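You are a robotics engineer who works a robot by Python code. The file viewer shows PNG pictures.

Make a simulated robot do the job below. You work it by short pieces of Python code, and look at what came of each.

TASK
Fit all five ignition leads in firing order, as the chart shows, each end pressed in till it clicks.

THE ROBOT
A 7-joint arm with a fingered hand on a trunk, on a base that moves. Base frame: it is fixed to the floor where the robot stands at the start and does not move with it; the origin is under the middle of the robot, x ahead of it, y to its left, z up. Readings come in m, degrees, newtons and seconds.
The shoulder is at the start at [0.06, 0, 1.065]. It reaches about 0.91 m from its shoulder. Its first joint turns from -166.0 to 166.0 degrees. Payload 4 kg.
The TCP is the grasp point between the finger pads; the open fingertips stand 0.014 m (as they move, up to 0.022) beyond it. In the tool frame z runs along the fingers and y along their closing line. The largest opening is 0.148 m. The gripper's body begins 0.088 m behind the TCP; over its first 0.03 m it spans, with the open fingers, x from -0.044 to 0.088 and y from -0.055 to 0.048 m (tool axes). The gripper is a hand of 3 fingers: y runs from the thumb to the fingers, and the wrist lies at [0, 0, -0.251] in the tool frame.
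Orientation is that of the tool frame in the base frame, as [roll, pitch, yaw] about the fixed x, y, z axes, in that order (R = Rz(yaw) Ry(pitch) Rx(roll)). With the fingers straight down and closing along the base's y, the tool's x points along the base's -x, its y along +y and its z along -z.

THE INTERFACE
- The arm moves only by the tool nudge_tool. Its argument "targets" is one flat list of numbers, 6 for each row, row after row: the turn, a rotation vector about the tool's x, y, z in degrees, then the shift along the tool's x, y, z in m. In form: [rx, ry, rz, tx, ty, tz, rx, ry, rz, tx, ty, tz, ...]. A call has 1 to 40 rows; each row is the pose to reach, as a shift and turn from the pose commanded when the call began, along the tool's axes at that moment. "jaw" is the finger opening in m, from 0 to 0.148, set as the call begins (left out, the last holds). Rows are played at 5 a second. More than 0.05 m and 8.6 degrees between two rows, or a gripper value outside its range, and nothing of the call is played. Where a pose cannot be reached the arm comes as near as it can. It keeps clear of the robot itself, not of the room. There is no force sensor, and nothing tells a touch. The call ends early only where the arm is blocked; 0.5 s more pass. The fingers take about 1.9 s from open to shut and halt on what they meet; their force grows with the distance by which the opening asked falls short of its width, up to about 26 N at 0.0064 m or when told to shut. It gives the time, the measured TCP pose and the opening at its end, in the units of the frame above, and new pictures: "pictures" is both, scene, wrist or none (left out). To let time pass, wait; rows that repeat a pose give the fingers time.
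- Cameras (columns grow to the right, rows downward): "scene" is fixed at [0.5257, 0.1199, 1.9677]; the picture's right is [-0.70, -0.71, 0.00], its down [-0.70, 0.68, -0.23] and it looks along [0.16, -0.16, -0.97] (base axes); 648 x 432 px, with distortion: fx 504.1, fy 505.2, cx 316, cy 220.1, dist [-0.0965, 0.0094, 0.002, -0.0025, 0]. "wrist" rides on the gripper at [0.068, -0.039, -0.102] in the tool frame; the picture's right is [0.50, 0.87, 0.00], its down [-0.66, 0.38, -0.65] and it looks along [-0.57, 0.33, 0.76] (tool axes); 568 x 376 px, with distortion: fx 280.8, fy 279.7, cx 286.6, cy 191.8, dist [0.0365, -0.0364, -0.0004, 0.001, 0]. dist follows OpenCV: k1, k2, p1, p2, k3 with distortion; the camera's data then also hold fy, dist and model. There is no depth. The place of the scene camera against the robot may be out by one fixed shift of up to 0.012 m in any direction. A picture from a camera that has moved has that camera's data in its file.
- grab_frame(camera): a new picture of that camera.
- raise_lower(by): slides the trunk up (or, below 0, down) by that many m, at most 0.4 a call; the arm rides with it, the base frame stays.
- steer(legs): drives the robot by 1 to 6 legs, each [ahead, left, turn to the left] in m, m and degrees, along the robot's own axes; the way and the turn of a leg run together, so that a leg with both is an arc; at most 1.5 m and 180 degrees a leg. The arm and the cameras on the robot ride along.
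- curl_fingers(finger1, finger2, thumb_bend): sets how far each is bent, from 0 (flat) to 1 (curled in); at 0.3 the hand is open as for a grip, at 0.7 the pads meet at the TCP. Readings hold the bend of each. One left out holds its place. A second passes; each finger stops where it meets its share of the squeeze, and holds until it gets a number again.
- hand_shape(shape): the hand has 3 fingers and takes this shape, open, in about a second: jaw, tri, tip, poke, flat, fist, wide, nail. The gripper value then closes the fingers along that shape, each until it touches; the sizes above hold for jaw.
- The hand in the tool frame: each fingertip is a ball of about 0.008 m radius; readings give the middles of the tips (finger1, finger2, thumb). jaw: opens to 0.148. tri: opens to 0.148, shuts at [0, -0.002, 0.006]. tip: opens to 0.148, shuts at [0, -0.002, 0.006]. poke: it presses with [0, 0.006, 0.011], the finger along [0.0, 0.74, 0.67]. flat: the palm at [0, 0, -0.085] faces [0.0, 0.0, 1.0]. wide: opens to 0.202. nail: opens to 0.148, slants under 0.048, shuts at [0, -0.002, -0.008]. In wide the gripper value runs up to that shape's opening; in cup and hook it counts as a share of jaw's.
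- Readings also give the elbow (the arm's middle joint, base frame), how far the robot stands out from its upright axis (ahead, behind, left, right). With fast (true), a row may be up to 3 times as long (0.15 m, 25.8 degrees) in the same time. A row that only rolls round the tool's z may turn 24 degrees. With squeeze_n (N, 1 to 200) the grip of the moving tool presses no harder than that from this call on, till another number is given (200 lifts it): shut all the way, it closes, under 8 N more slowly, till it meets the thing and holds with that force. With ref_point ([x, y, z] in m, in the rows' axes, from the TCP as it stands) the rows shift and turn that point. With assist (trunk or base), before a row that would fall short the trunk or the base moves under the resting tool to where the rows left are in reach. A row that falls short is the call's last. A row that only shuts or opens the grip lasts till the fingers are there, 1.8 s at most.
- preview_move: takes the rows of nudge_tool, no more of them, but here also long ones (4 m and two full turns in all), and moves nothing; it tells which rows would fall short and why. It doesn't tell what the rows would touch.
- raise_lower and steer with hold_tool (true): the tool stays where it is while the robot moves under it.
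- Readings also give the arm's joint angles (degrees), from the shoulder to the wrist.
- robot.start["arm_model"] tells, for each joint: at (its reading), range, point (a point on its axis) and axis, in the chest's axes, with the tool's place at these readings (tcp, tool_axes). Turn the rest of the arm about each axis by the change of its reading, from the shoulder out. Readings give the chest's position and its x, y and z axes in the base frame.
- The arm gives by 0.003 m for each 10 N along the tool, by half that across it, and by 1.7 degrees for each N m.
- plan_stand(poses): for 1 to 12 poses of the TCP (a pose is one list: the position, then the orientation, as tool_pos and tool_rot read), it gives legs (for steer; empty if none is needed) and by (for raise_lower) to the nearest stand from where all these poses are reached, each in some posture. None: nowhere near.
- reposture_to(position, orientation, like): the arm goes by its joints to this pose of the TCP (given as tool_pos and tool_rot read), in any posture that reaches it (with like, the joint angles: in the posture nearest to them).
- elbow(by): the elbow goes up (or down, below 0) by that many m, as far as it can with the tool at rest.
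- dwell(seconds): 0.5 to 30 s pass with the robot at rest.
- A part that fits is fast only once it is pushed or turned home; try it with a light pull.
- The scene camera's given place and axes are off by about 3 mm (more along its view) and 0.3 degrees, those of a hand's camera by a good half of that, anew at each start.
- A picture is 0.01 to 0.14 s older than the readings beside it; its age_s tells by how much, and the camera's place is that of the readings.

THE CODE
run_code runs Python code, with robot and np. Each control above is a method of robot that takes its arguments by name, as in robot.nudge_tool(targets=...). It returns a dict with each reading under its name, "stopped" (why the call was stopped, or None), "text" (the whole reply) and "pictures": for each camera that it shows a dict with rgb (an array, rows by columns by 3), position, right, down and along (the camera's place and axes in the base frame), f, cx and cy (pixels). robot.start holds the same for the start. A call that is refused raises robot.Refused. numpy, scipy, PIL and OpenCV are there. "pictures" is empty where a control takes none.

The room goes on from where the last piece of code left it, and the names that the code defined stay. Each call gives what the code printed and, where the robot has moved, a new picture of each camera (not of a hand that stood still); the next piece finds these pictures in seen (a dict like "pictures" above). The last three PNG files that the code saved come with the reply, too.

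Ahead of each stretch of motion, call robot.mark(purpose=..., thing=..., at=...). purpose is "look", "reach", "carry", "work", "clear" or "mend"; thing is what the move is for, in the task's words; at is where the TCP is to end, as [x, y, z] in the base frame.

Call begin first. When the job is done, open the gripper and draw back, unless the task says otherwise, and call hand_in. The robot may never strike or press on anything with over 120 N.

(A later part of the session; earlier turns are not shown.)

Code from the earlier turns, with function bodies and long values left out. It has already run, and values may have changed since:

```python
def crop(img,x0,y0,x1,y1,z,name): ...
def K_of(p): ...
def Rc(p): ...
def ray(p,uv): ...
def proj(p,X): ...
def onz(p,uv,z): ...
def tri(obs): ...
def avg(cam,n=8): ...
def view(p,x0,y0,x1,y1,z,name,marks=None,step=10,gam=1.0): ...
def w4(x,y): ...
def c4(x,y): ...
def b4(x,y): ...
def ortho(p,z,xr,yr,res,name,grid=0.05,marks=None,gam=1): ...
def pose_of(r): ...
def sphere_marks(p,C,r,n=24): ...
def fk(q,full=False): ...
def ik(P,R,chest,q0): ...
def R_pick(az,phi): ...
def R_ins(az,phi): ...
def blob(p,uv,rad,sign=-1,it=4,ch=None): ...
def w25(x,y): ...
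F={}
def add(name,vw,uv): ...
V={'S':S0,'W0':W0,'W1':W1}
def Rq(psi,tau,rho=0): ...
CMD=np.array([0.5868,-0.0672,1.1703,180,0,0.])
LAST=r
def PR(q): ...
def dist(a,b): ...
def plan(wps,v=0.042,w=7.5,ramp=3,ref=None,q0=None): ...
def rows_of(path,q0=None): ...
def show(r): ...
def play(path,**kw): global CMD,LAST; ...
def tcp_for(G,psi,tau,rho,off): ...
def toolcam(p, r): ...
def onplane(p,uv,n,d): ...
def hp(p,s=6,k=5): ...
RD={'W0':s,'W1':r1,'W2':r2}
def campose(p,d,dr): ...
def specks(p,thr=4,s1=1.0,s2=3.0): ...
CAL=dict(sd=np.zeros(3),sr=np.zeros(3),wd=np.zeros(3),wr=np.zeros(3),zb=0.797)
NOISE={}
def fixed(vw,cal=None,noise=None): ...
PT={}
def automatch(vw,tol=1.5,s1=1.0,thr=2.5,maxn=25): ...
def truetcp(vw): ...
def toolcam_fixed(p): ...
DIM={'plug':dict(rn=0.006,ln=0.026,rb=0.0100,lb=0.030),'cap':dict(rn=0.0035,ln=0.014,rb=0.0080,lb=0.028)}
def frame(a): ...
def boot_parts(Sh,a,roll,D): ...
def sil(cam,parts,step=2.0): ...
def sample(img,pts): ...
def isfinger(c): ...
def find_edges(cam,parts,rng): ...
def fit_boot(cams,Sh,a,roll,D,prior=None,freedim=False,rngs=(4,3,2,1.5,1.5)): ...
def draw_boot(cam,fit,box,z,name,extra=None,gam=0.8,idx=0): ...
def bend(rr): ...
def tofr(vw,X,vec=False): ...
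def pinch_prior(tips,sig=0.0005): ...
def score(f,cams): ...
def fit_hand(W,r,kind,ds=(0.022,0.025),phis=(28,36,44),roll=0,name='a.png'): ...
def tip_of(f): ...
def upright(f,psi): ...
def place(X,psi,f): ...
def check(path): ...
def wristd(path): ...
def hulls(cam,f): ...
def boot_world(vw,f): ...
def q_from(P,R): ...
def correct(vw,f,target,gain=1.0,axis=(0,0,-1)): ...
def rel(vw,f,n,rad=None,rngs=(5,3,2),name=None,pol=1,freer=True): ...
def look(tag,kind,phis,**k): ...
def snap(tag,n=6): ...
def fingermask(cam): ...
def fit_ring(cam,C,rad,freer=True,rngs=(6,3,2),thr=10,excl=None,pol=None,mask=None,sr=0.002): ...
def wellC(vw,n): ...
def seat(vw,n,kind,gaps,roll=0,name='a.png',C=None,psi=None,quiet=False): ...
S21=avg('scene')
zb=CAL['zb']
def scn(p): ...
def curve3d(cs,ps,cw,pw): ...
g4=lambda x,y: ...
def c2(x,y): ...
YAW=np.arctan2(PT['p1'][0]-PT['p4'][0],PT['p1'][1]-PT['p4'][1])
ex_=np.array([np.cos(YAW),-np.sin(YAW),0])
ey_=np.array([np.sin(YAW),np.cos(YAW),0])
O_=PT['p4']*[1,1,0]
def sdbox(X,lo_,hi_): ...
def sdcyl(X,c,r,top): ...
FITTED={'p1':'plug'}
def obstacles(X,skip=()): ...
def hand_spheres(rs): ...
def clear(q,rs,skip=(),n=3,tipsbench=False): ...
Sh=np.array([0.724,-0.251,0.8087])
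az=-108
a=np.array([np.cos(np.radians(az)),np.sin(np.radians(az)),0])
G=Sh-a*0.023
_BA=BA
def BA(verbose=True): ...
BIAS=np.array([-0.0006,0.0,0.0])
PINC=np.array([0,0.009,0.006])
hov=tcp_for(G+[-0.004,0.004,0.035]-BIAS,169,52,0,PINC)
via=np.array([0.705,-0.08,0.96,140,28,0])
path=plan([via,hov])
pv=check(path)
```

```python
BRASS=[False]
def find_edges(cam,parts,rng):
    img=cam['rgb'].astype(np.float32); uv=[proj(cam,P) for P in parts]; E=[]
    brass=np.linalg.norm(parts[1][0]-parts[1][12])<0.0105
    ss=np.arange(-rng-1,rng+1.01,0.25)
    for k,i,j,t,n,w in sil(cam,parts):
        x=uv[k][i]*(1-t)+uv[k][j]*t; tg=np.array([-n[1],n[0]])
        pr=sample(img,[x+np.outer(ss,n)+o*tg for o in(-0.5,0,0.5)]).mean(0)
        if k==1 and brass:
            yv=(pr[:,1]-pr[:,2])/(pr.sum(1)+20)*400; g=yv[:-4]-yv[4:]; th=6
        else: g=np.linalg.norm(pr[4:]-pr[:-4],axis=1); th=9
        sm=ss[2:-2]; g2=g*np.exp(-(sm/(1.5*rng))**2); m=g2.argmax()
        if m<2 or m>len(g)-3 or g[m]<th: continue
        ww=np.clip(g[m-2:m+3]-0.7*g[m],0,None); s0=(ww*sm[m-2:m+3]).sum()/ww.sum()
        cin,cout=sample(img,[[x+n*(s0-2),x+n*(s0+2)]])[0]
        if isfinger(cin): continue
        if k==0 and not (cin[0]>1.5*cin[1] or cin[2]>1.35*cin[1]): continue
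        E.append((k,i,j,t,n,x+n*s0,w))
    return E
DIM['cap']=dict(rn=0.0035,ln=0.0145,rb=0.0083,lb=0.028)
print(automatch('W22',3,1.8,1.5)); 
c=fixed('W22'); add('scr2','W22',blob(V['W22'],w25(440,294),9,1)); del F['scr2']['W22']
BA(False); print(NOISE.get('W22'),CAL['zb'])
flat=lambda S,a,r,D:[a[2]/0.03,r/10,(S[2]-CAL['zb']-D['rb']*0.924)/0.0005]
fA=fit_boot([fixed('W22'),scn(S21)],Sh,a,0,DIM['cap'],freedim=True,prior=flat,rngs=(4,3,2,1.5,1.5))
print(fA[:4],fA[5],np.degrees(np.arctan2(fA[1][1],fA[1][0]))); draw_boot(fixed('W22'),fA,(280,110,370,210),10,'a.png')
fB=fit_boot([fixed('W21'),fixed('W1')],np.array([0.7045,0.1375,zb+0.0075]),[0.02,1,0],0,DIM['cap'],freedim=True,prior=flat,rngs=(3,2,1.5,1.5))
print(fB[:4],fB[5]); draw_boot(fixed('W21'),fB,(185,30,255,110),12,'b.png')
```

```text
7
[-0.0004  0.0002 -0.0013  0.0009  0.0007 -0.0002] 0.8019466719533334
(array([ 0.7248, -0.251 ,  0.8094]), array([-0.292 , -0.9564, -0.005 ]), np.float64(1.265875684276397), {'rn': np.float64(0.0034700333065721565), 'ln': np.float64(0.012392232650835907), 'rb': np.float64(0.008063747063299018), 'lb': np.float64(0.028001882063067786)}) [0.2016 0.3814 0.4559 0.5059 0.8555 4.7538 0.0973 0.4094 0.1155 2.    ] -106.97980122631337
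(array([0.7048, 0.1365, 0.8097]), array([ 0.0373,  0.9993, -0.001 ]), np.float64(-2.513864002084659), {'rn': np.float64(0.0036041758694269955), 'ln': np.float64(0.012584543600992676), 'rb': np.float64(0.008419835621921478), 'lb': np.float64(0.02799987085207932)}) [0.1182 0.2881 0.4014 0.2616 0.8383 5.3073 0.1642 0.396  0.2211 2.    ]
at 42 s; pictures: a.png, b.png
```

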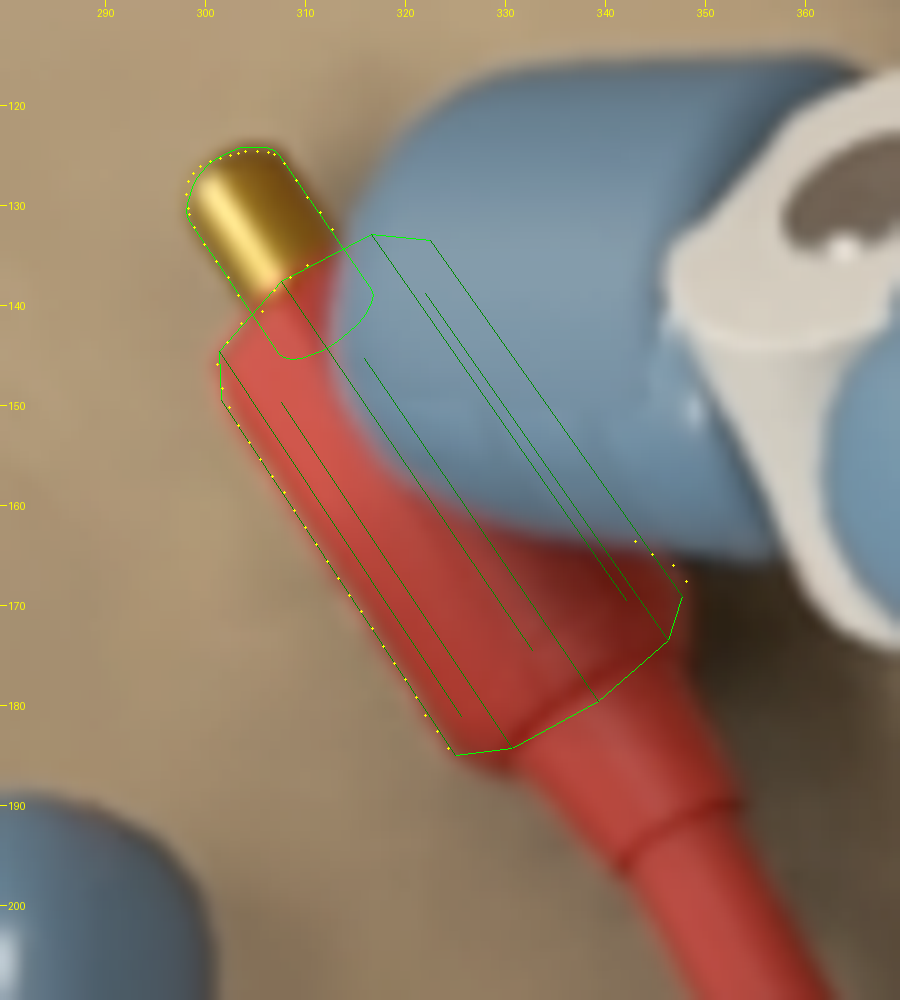

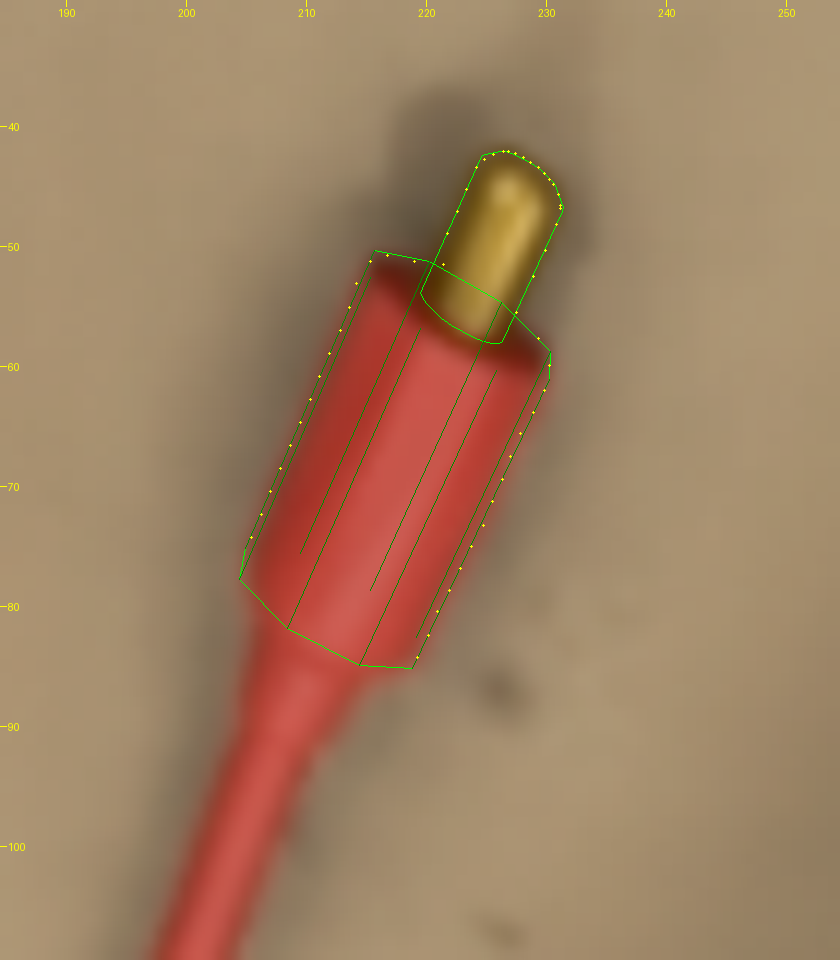

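```python
DIM['cap']=dict(rn=0.0035,ln=0.0124,rb=0.00815,lb=0.028)
def bias_from(vw): return 0.75*(truetcp(vw)-CMD[:3])+0.25*(pose_of(RD[vw])[0]-CMD[:3])
BIAS=bias_from('W22'); print(BIAS)
G=fA[0]-fA[1]*0.0240; G[2]=CAL['zb']+0.0088
g=tcp_for(G-BIAS,168,52,0,[0,0.01025,0.006]); print(clear(g,(0.0205,)*3))
up=g.copy(); up[2]+=0.015
r=play(plan([up,g],v=0.015,ramp=2),jaw=0.025)
snap('W23',3)
q=g.copy(); q[2]-=0.0015
r=play([q,q],jaw=0.0)
snap('W24',3); f24=fit_hand(V['W24'],LAST,'cap',phis=(30,38),name='b.png')
view(V['W23'],200,75,360,215,7,'a.png',gam=0.8)
```

```text
[ 0.0002 -0.0008  0.0007]
[(3.0, 'dist', 'f21'), (5.0, 'plate', 'f21'), (14.0, 'bench', 'f12')]
t 43.2 stopped None pos [ 0.7316 -0.2284  0.8207] err mm [ 0.4  0.3 -1.1] rot err [ 0.08 -0.12  0.2 ] open 0.0254 bend [0.64, 0.64, 0.63] 
 tips [[0.0168, 0.0094, 0.0062], [-0.0168, 0.0096, 0.0061], [-0.0002, -0.0198, 0.0052]] 
 q [-18.2, 60.3, -24.9, 87.2, -35.0, 55.7, -50.4] chest [0.1908, -0.0488, 1.0653]
t 44.3 stopped None pos [ 0.7315 -0.2289  0.8216] err mm [ 0.3 -0.2  1.3] rot err [ 0.2  -0.04  0.3 ] open 0.0139 bend [0.65, 0.65, 0.67] 
 tips [[0.0166, 0.0085, 0.0062], [-0.0149, 0.0085, 0.0055], [-0.0002, -0.0136, 0.006]] 
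 q [-18.2, 60.4, -24.9, 87.1, -35.0, 55.6, -50.4] chest [0.1909, -0.0489, 1.0653]
score 42.6 shoulder [ 0.0027 -0.006   0.0243] axis [ 0.0713 -0.5859  0.8072] phi 36.0 side 4.1 roll 1.0 pinch->shoulder 23.5 off [ 0.2 -0.7 -0.5] sd [0.38 0.17 0.8  0.28 0.37]
at 45 s; pictures: scene, wrist, b.png, a.png
```

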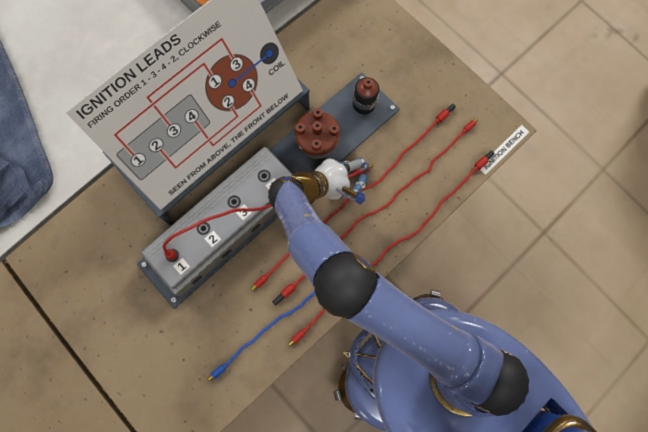

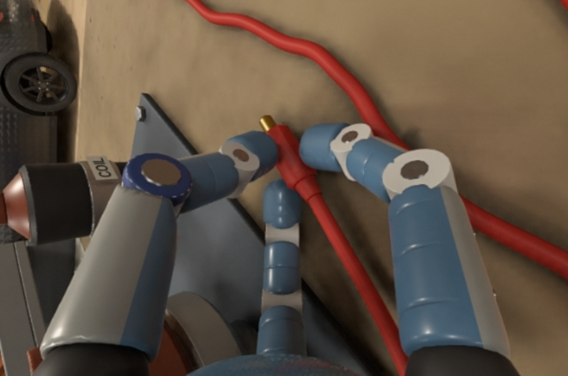

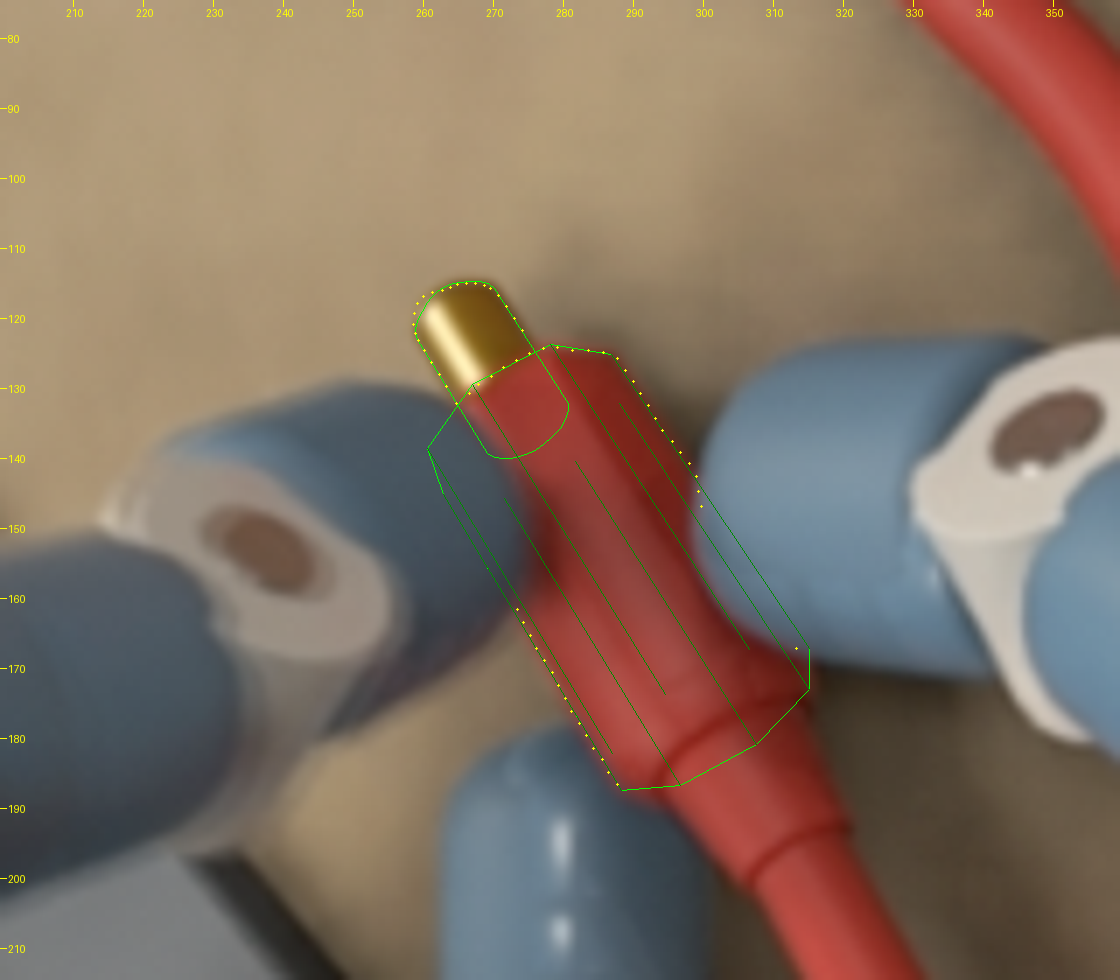

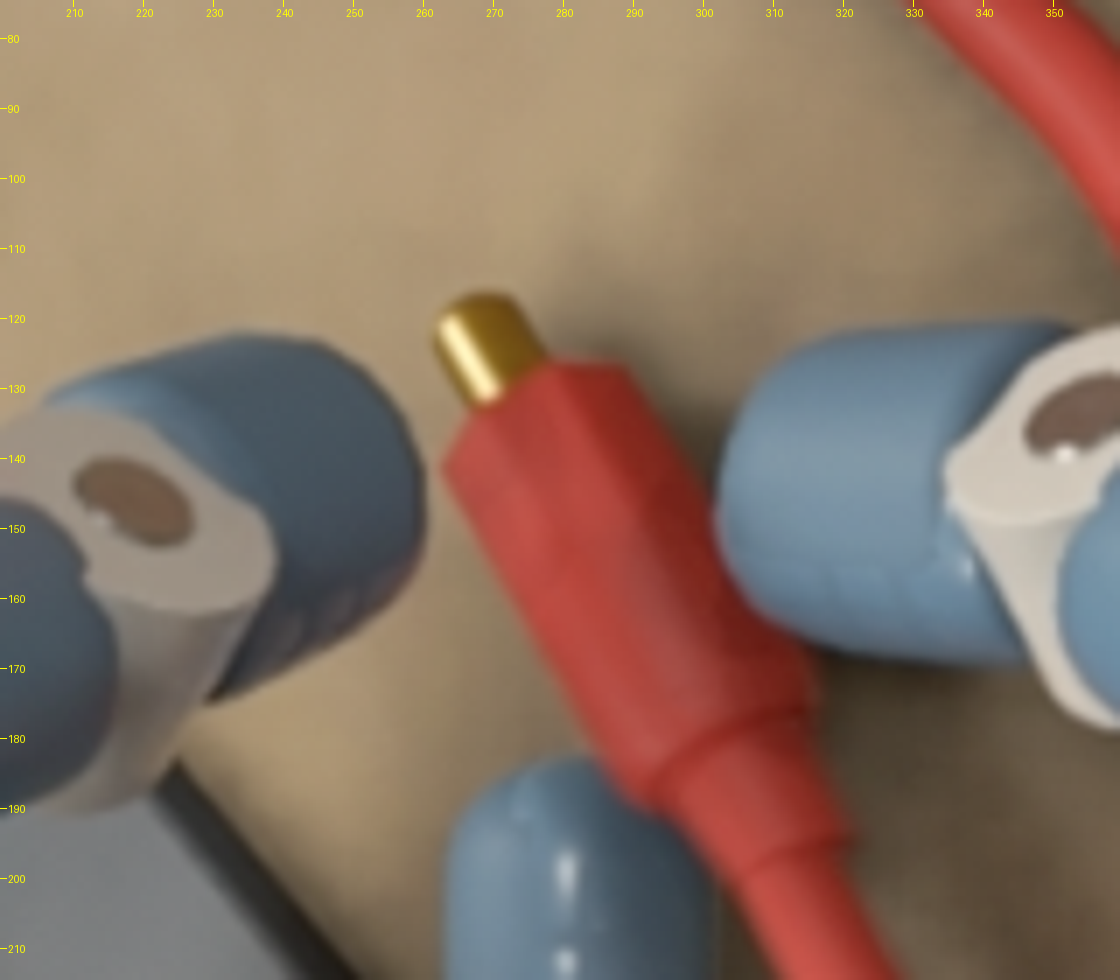

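```python
r=robot.dwell(seconds=1.0); LAST=r; show(r)
snap('W25',3); f25=fit_hand(V['W25'],LAST,'cap',phis=(22,30,38),name='a.png')
```

```text
t 45.5 stopped None pos [ 0.7314 -0.229   0.8218] err mm [ 0.2 -0.3  1.5] rot err [ 0.1  -0.02  0.2 ] open 0.0074 bend [0.66, 0.66, 0.7] 
 tips [[0.0143, 0.0072, 0.0061], [-0.0135, 0.0071, 0.0064], [0.0004, -0.0061, 0.0049]] 
 q [-18.2, 60.4, -24.9, 87.1, -35.0, 55.7, -50.4] chest [0.1908, -0.0489, 1.0653]
score 36.8 shoulder [ 0.0023 -0.0052  0.0243] axis [ 0.0665 -0.6078  0.7913] phi 37.5 side 3.8 roll 4.3 pinch->shoulder 21.9 off [0.4 1.  0.7] sd [0.36 0.17 0.76 0.29 0.37]
at 46 s; pictures: scene, wrist, a.png
```

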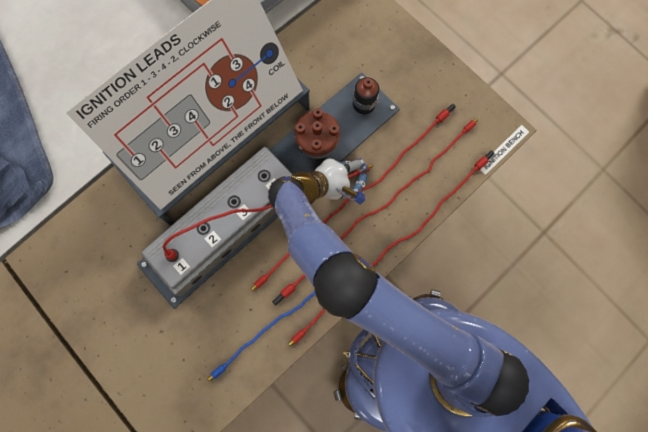

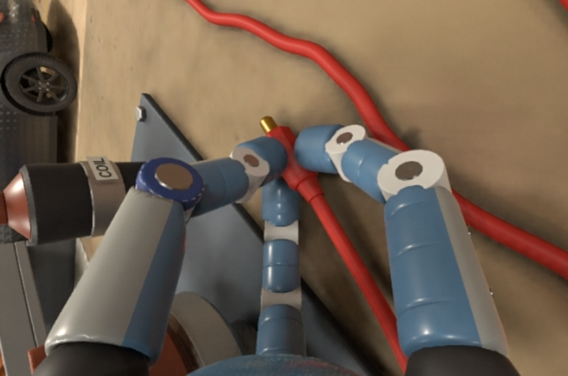

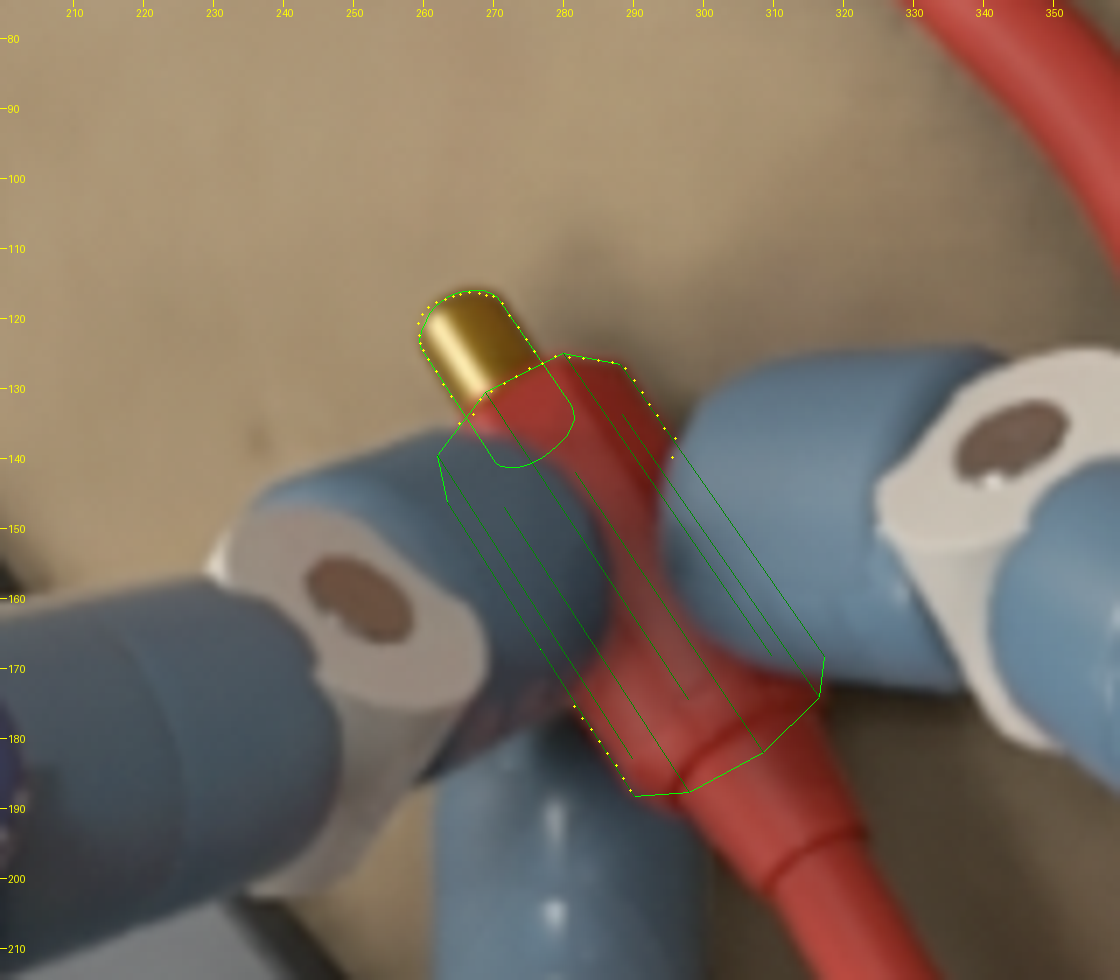

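```python
robot.mark(purpose='carry',thing='cap end of ignition lead 1',at=list(PT['t1']+[0,0,0.04]))
q=CMD.copy(); q[:3]+=[-0.008,0.005,0.05]
r=play(plan([q],v=0.02))
snap('W26',3); f26=fit_hand(V['W26'],LAST,'cap',phis=(14,22,30,38),ds=(0.020,0.023),name='a.png')
```

```text
t 47.0 stopped None pos [ 0.7233 -0.2244  0.8703] err mm [ 0.1 -0.7 -0. ] rot err [ 0.29 -0.06  0.3 ] open 0.0066 bend [0.67, 0.67, 0.71] 
 tips [[0.013, 0.0064, 0.0046], [-0.0118, 0.0073, 0.0047], [0.0004, -0.0038, 0.004]] 
 q [-19.8, 53.1, -25.7, 91.2, -35.8, 58.1, -52.5] chest [0.1909, -0.0488, 1.0653]
score 32.1 shoulder [ 0.0022 -0.0032  0.0243] axis [ 0.0518 -0.5673  0.8219] phi 34.6 side 3.0 roll 1.4 pinch->shoulder 21.9 off [0.4 2.4 1.6] sd [0.39 0.19 0.82 0.29 0.38]
at 47 s; pictures: scene, wrist, a.png
```

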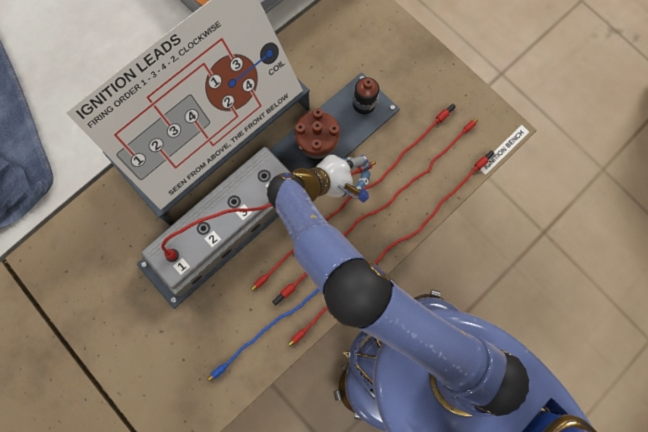

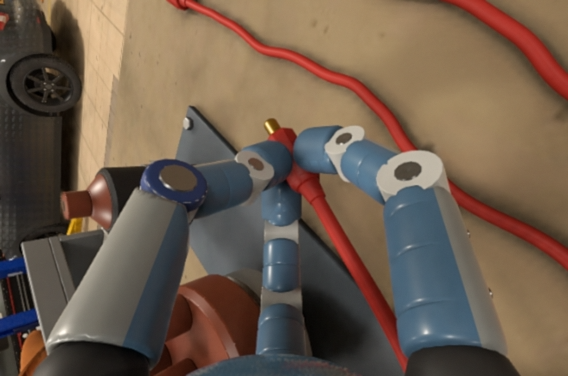

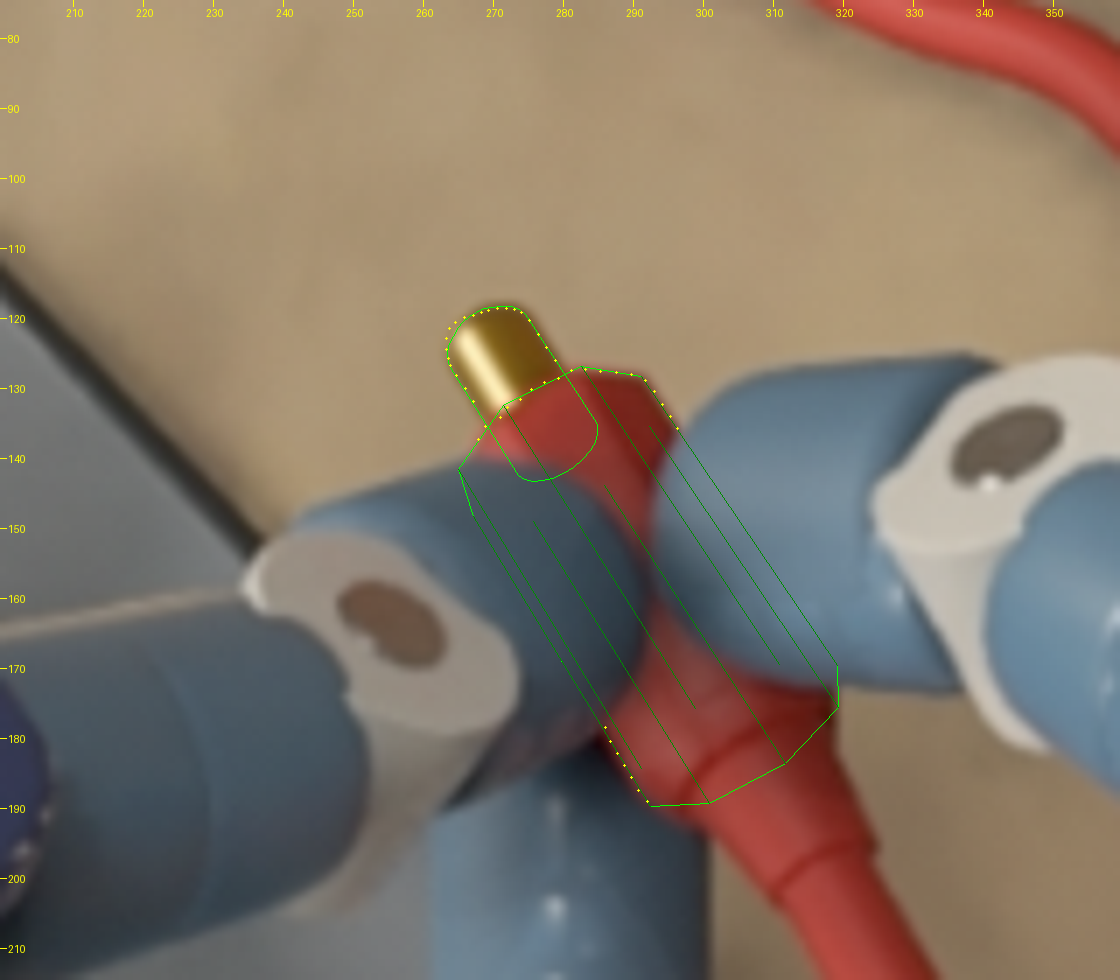

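```python
r=robot.dwell(seconds=1.5); LAST=r; show(r)
snap('W27',3); f27=fit_hand(V['W27'],LAST,'cap',phis=(30,38),ds=(0.020,0.023),name='a.png')
```

```text
t 48.6 stopped None pos [ 0.7234 -0.2247  0.8702] err mm [ 0.2 -1.  -0.1] rot err [ 0.1  -0.02  0.3 ] open 0.0062 bend [0.67, 0.68, 0.72] 
 tips [[0.013, 0.0064, 0.0046], [-0.0105, 0.0063, 0.0046], [-0.0006, -0.0007, 0.0035]] 
 q [-19.7, 53.2, -25.7, 91.1, -35.8, 58.2, -52.5] chest [0.1909, -0.0489, 1.0653]
score 34.1 shoulder [ 0.0025 -0.0027  0.0233] axis [ 0.0449 -0.6094  0.7916] phi 37.6 side 2.6 roll -6.1 pinch->shoulder 20.4 off [0.4 3.4 2.6] sd [0.38 0.19 0.79 0.28 0.39]
at 49 s; pictures: scene, wrist, a.png
```

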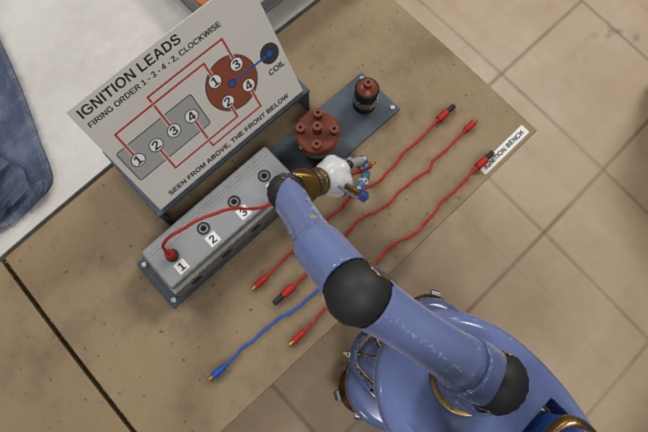

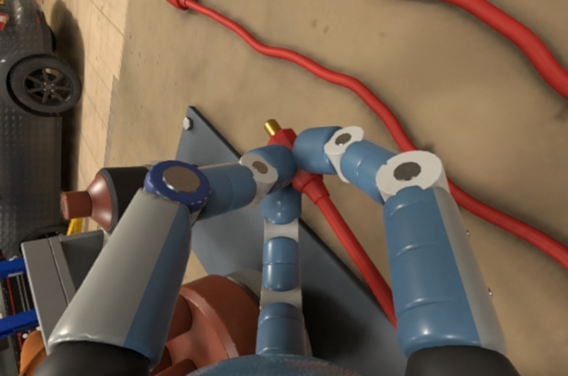

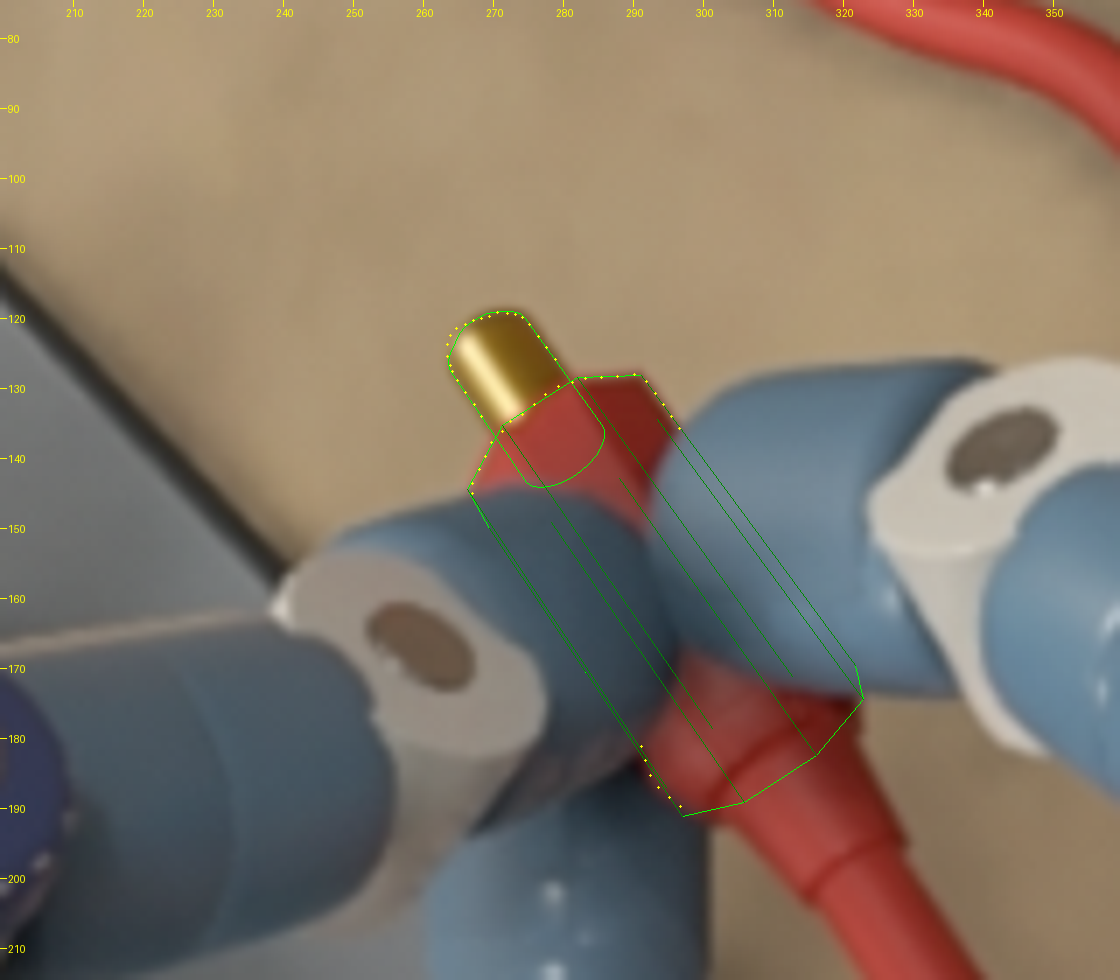

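```python
robot.mark(purpose='mend',thing='cap end of ignition lead 1',at=list(g[:3]))
q=g.copy(); q[2]+=0.003
r=play(plan([q],v=0.025,ramp=2))
q2=g.copy(); q2[2]+=0.0015
r=play([q,q2],jaw=0.027)
snap('W28',4)
fA=fit_boot([fixed('W28')],fA[0],fA[1],0,DIM['cap'],prior=flat,rngs=(6,4,3,2,1.5))
print(fA[:3],fA[5],np.degrees(np.arctan2(fA[1][1],fA[1][0]))); draw_boot(fixed('W28'),fA,(200,75,360,215),7,'a.png')
P=truetcp('W28');R=pose_of(LAST)[1]; print([P+R@np.array(t) for t in LAST['fingertips']],P-CMD[:3])
```

```text
t 49.7 stopped None pos [ 0.7315 -0.229   0.8244] err mm [ 0.3 -0.3 -0.4] rot err [0.12 0.08 0.1 ] open 0.0059 bend [0.67, 0.68, 0.72] 
 tips [[0.013, 0.0064, 0.0046], [-0.0105, 0.0063, 0.0046], [-0.0006, -0.0007, 0.0035]] 
 q [-18.0, 59.8, -24.7, 87.4, -35.4, 55.9, -50.4] chest [0.1909, -0.0488, 1.0653]
t 51.4 stopped None pos [ 0.7305 -0.2297  0.8246] err mm [-0.7 -1.   1.3] rot err [0.22 0.06 0.2 ] open 0.0271 bend [0.63, 0.63, 0.62] 
 tips [[0.0179, 0.0104, 0.0066], [-0.0187, 0.0114, 0.0061], [0.0004, -0.0214, 0.0048]] 
 q [-18.0, 59.9, -24.6, 87.4, -35.4, 55.8, -50.4] chest [0.1909, -0.0489, 1.0653]
(array([ 0.7244, -0.2483,  0.8096]), array([-0.2702, -0.9619, -0.0408]), np.float64(-0.0882454848471097)) [0.1954 0.4312 0.4505 0.2834 0.3811 1.6454 0.001  0.001  0.001  0.001 ] -105.69186468742288
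[array([ 0.7142, -0.2234,  0.8113]), array([ 0.7502, -0.2299,  0.8107]), array([ 0.7277, -0.2448,  0.8373])] [0.0003 0.0005 0.0002]
at 51 s; pictures: scene, wrist, a.png
```

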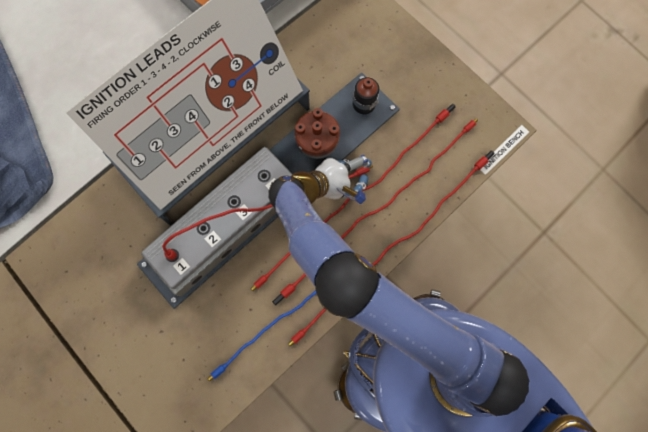

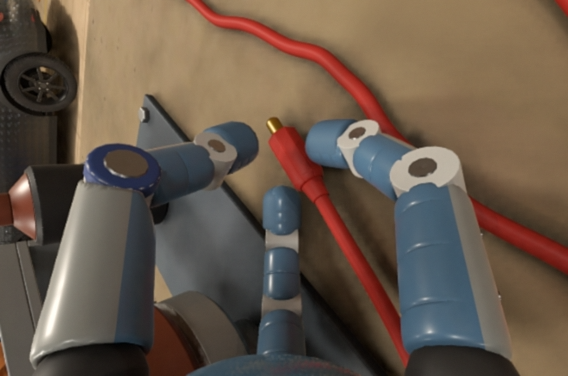

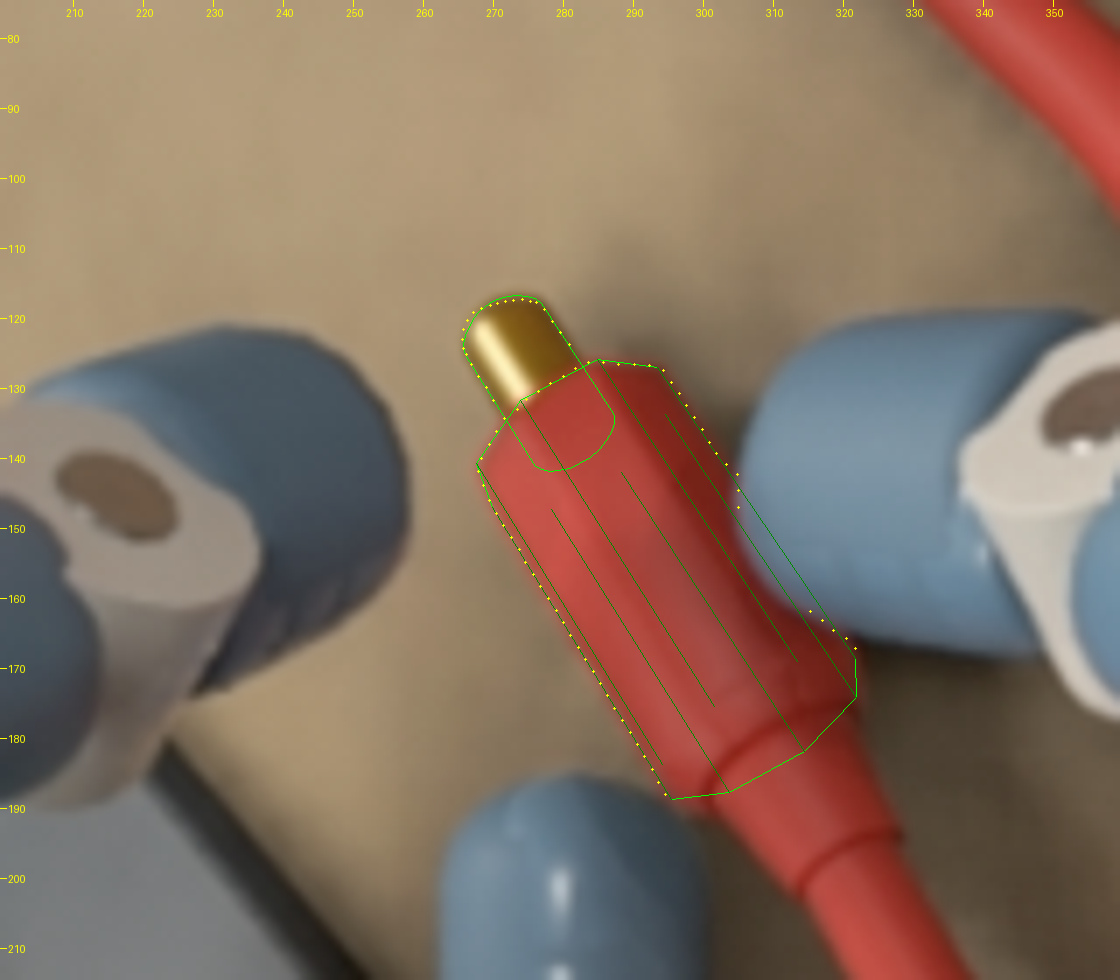

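```python
robot.mark(purpose='reach',thing='cap end of ignition lead 1',at=list(CMD[:3]+[-0.0012,0.0015,-0.0035]))
q=CMD.copy(); q[:3]+=[-0.0012,0.0015,-0.0035]
r=play([q],jaw=0.024)
r=robot.curl_fingers(finger1=0.7,finger2=0.7,thumb_bend=0.695); LAST=r; show(r)
snap('W29',3); f29=fit_hand(V['W29'],LAST,'cap',phis=(30,38),ds=(0.021,0.024),name='a.png')
```

```text
t 52.1 stopped None pos [ 0.7294 -0.2273  0.8194] err mm [-0.6 -0.1 -0.4] rot err [ 0.2  -0.04  0.3 ] open 0.0232 bend [0.67, 0.66, 0.64] 
 tips [[0.0133, 0.0067, 0.004], [-0.0148, 0.0086, 0.0035], [0.0, -0.0161, 0.0041]] 
 q [-18.2, 60.2, -24.5, 87.4, -35.3, 55.7, -49.9] chest [0.1908, -0.0489, 1.0653]
t 53.2 stopped None pos [ 0.7294 -0.2272  0.8196] err mm [-0.6  0.  -0.2] rot err [ 0.2  -0.04  0.3 ] open 0.0064 bend [0.64, 0.65, 0.69] 
 tips [[0.0145, 0.0057, 0.0098], [-0.0131, 0.0048, 0.0096], [0.0, -0.0097, 0.0063]] 
 q [-18.2, 60.2, -24.5, 87.4, -35.3, 55.8, -50.0] chest [0.1908, -0.0488, 1.0653]
score 38.0 shoulder [ 0.0019 -0.0079  0.0272] axis [ 0.0383 -0.6034  0.7965] phi 37.1 side 2.2 roll 6.0 pinch->shoulder 22.0 off [0.4 0.1 0. ] sd [0.36 0.15 0.76 0.27 0.36]
at 53 s; pictures: scene, wrist, a.png
```

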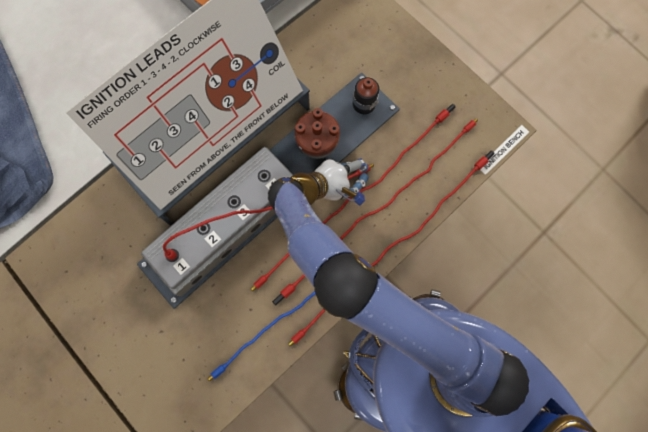

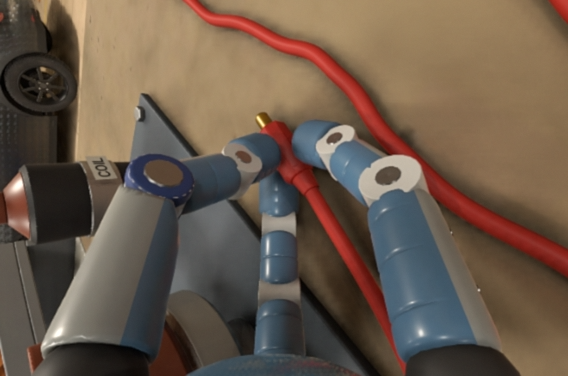

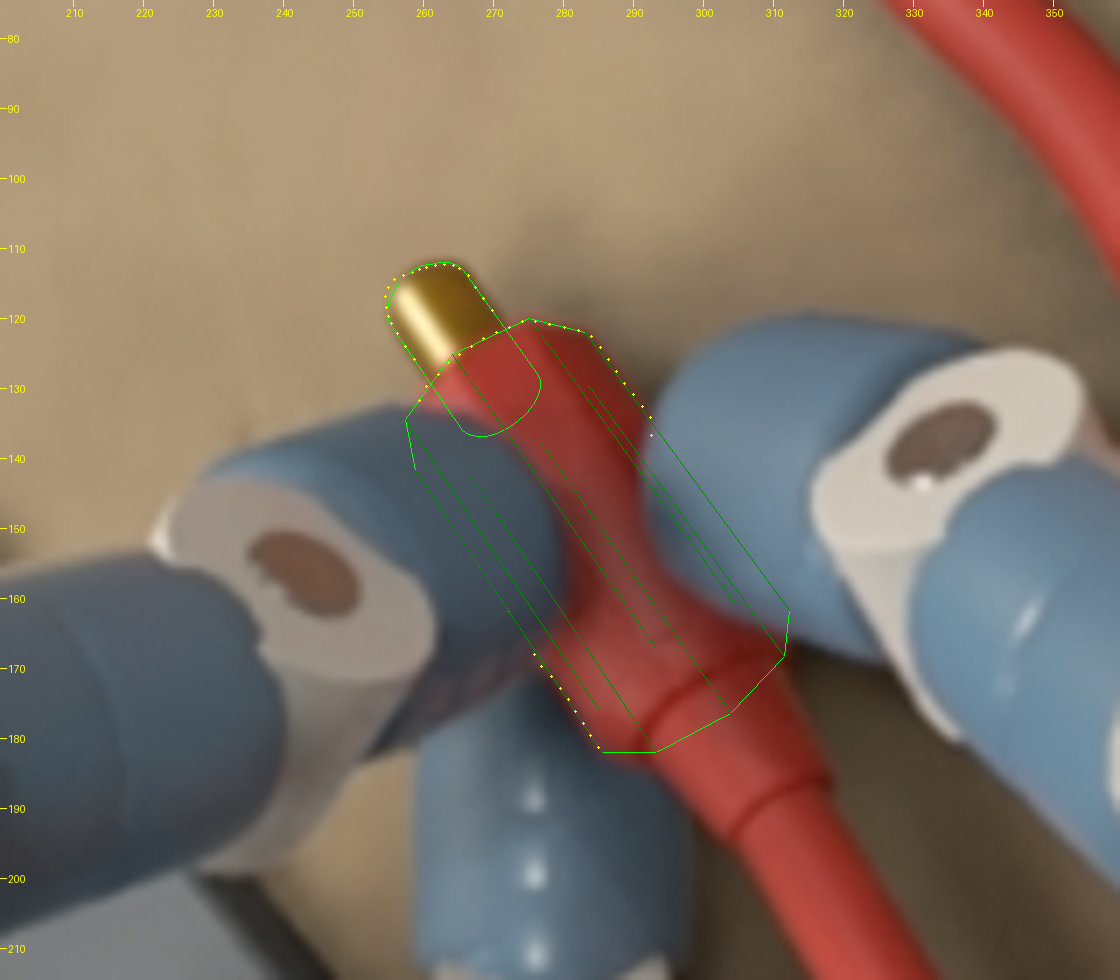

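```python
BIAS=np.array([-0.0004,0.0,0.0])
T=tip_of(f29); tp0=CMD[:3]+Rq(*CMD[3:6])@T
h=place(PT['t1']+[0,0,0.014],82,f29); h2=place(PT['t1']+[-0.016,0.0,0.036],85,f29)
v1=tcp_for(tp0+[-0.006,0.008,0.05],166,48,0,T)
v2=tcp_for([0.765,-0.215,0.945],130,3,0,T)
path=plan([v1,v2,h2,h],ref=T); pv=check(path); print(wristd(path).max(),[clear(q,(0.015,0.015,0.010),n=1)[0] for q in path])
print(np.array([q[:3]+Rq(*q[3:6])@T for q in path]))
```

```text
20 every row is in reach
0.586 [(8.1, 'dist', 'f21'), (10.8, 'dist', 'f21'), (12.5, 'dist', 'f21'), (22.2, 't2', 'f21'), (36.4, 't2', 'f21'), (45.0, 't4', 'f20'), (50.2, 't4', 'f20'), (53.3, 't4', 'f20'), (56.1, 't4', 'f20'), (58.1, 't4', 'f20'), (58.2, 'tc', 'f20'), (57.4, 'tc', 'f20'), (57.0, 'tc', 'f20'), (56.6, 'tc', 'f20'), (56.0, 'tc', 'f20'), (54.3, 'tc', 'th0'), (49.4, 'tc', 'th0'), (45.5, 'tc', 'th0'), (35.5, 'tc', 'th0'), (26.1, 'tc', 'th0')]
[[ 0.7177 -0.2628  0.8222]
 [ 0.7144 -0.2589  0.8483]
 [ 0.7151 -0.2506  0.8787]
 [ 0.7198 -0.2442  0.8977]
 [ 0.7258 -0.2388  0.9117]
 [ 0.7326 -0.2339  0.9227]
 [ 0.7399 -0.2293  0.9314]
 [ 0.7477 -0.2248  0.938 ]
 [ 0.7559 -0.2202  0.9426]
 [ 0.7643 -0.2154  0.9449]
 [ 0.7726 -0.2103  0.9457]
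 [ 0.7808 -0.2052  0.9463]
 [ 0.7891 -0.1999  0.9468]
 [ 0.7981 -0.1948  0.9473]
 [ 0.8082 -0.1897  0.9477]
 [ 0.8199 -0.185   0.948 ]
 [ 0.8347 -0.1808  0.9483]
 [ 0.855  -0.1779  0.9484]
 [ 0.8721 -0.1777  0.9382]
 [ 0.8793 -0.1777  0.9264]]
at 53 s; pictures: scene, wrist
```

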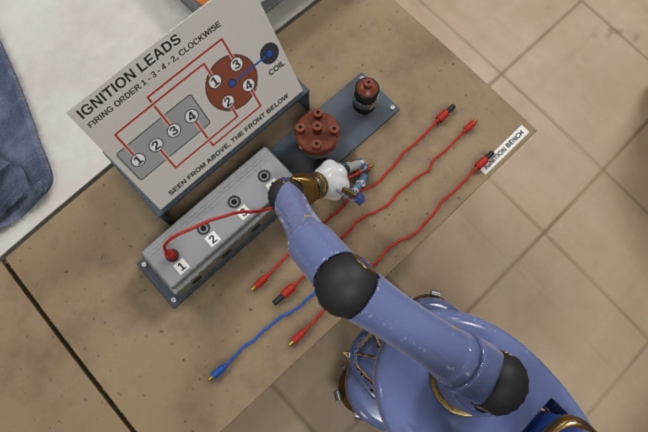

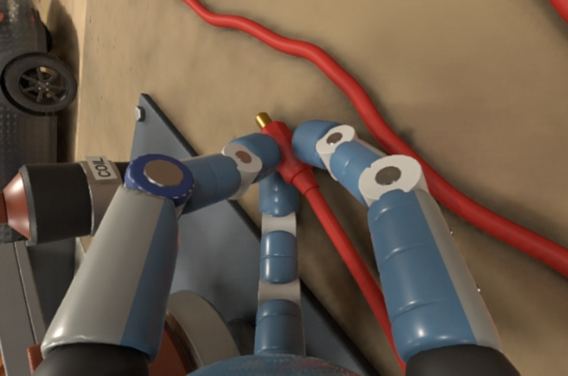

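```python
def pinch_prior(tips,sig=0.0007):
    t=np.array(tips); M=(t[0]+t[1])/2
    def pr(S,a,r,D):
        d=M-S; d=d-a*(d@a); return np.r_[d[0]/sig,d[1:]/0.002,a[0]/0.3]
    return pr
def fit_hand(W,r,kind,ds=(0.023,),phis=(28,38,48),sides=(0,),roll=0,name='a.png'):
    c=toolcam_fixed(W); t=np.array(r['fingertips']); M=(t[0]+t[1])/2; best=None
    for d in ds:
      for sd in sides:
        for ph in phis:
            cs_=np.cos(np.radians(sd)); a=np.array([np.sin(np.radians(sd)),-np.sin(np.radians(ph))*cs_,np.cos(np.radians(ph))*cs_])
            try: f=fit_boot([c],M+a*d,a,roll,DIM[kind],prior=pinch_prior(t),rngs=(5,3,2,1.5))
            except Exception as e: continue
            sc=score(f,[c])
            if best is None or sc>best[0]: best=(sc,f)
    sc,f=best; S,a=f[:2]; d=S-M
    print('score',round(sc,1),'shoulder',S,'axis',a,'phi',round(np.degrees(np.arctan2(-a[1],a[2])),1),'side',round(np.degrees(np.arcsin(a[0])),1),'roll',round(f[2],1),'pinch->shoulder',round(d@a*1000,1),'off',np.round((d-a*(d@a))*1000,1),'sd',np.round(f[5][:5],2))
    if name: draw_boot(c,f,(200,75,360,215),7,name)
    return f
robot.mark(purpose='carry',thing='cap end of ignition lead 1',at=list(h[:3]))
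r=play(path)
snap('W30',3); f30=fit_hand(V['W30'],LAST,'cap',ds=(0.022,),phis=(28,38,48),sides=(0,-12),name='a.png')
view(V['W30'],140,20,420,260,4,'b.png',step=20,gam=0.8)
```

```text
t 57.7 stopped None pos [ 0.8705 -0.177   0.9644] err mm [ 1.3  0.2 -1. ] rot err [0.03 0.25 0.09] open 0.0058 bend [0.65, 0.65, 0.69] 
 tips [[0.0144, 0.0052, 0.0097], [-0.0139, 0.0066, 0.0096], [0.0, -0.0097, 0.0063]] 
 q [-1.2, 31.8, -17.7, 97.2, 32.0, 17.3, -31.4] chest [0.1904, -0.0492, 1.063]
score 26.2 shoulder [-0.0006 -0.0086  0.0286] axis [-0.0491 -0.6202  0.7829] phi 38.4 side -2.8 roll 2.7 pinch->shoulder 23.9 off [0.3 0.3 0.3] sd [0.52 0.18 1.07 0.33 0.41]
at 58 s; pictures: scene, wrist, a.png, b.png
```

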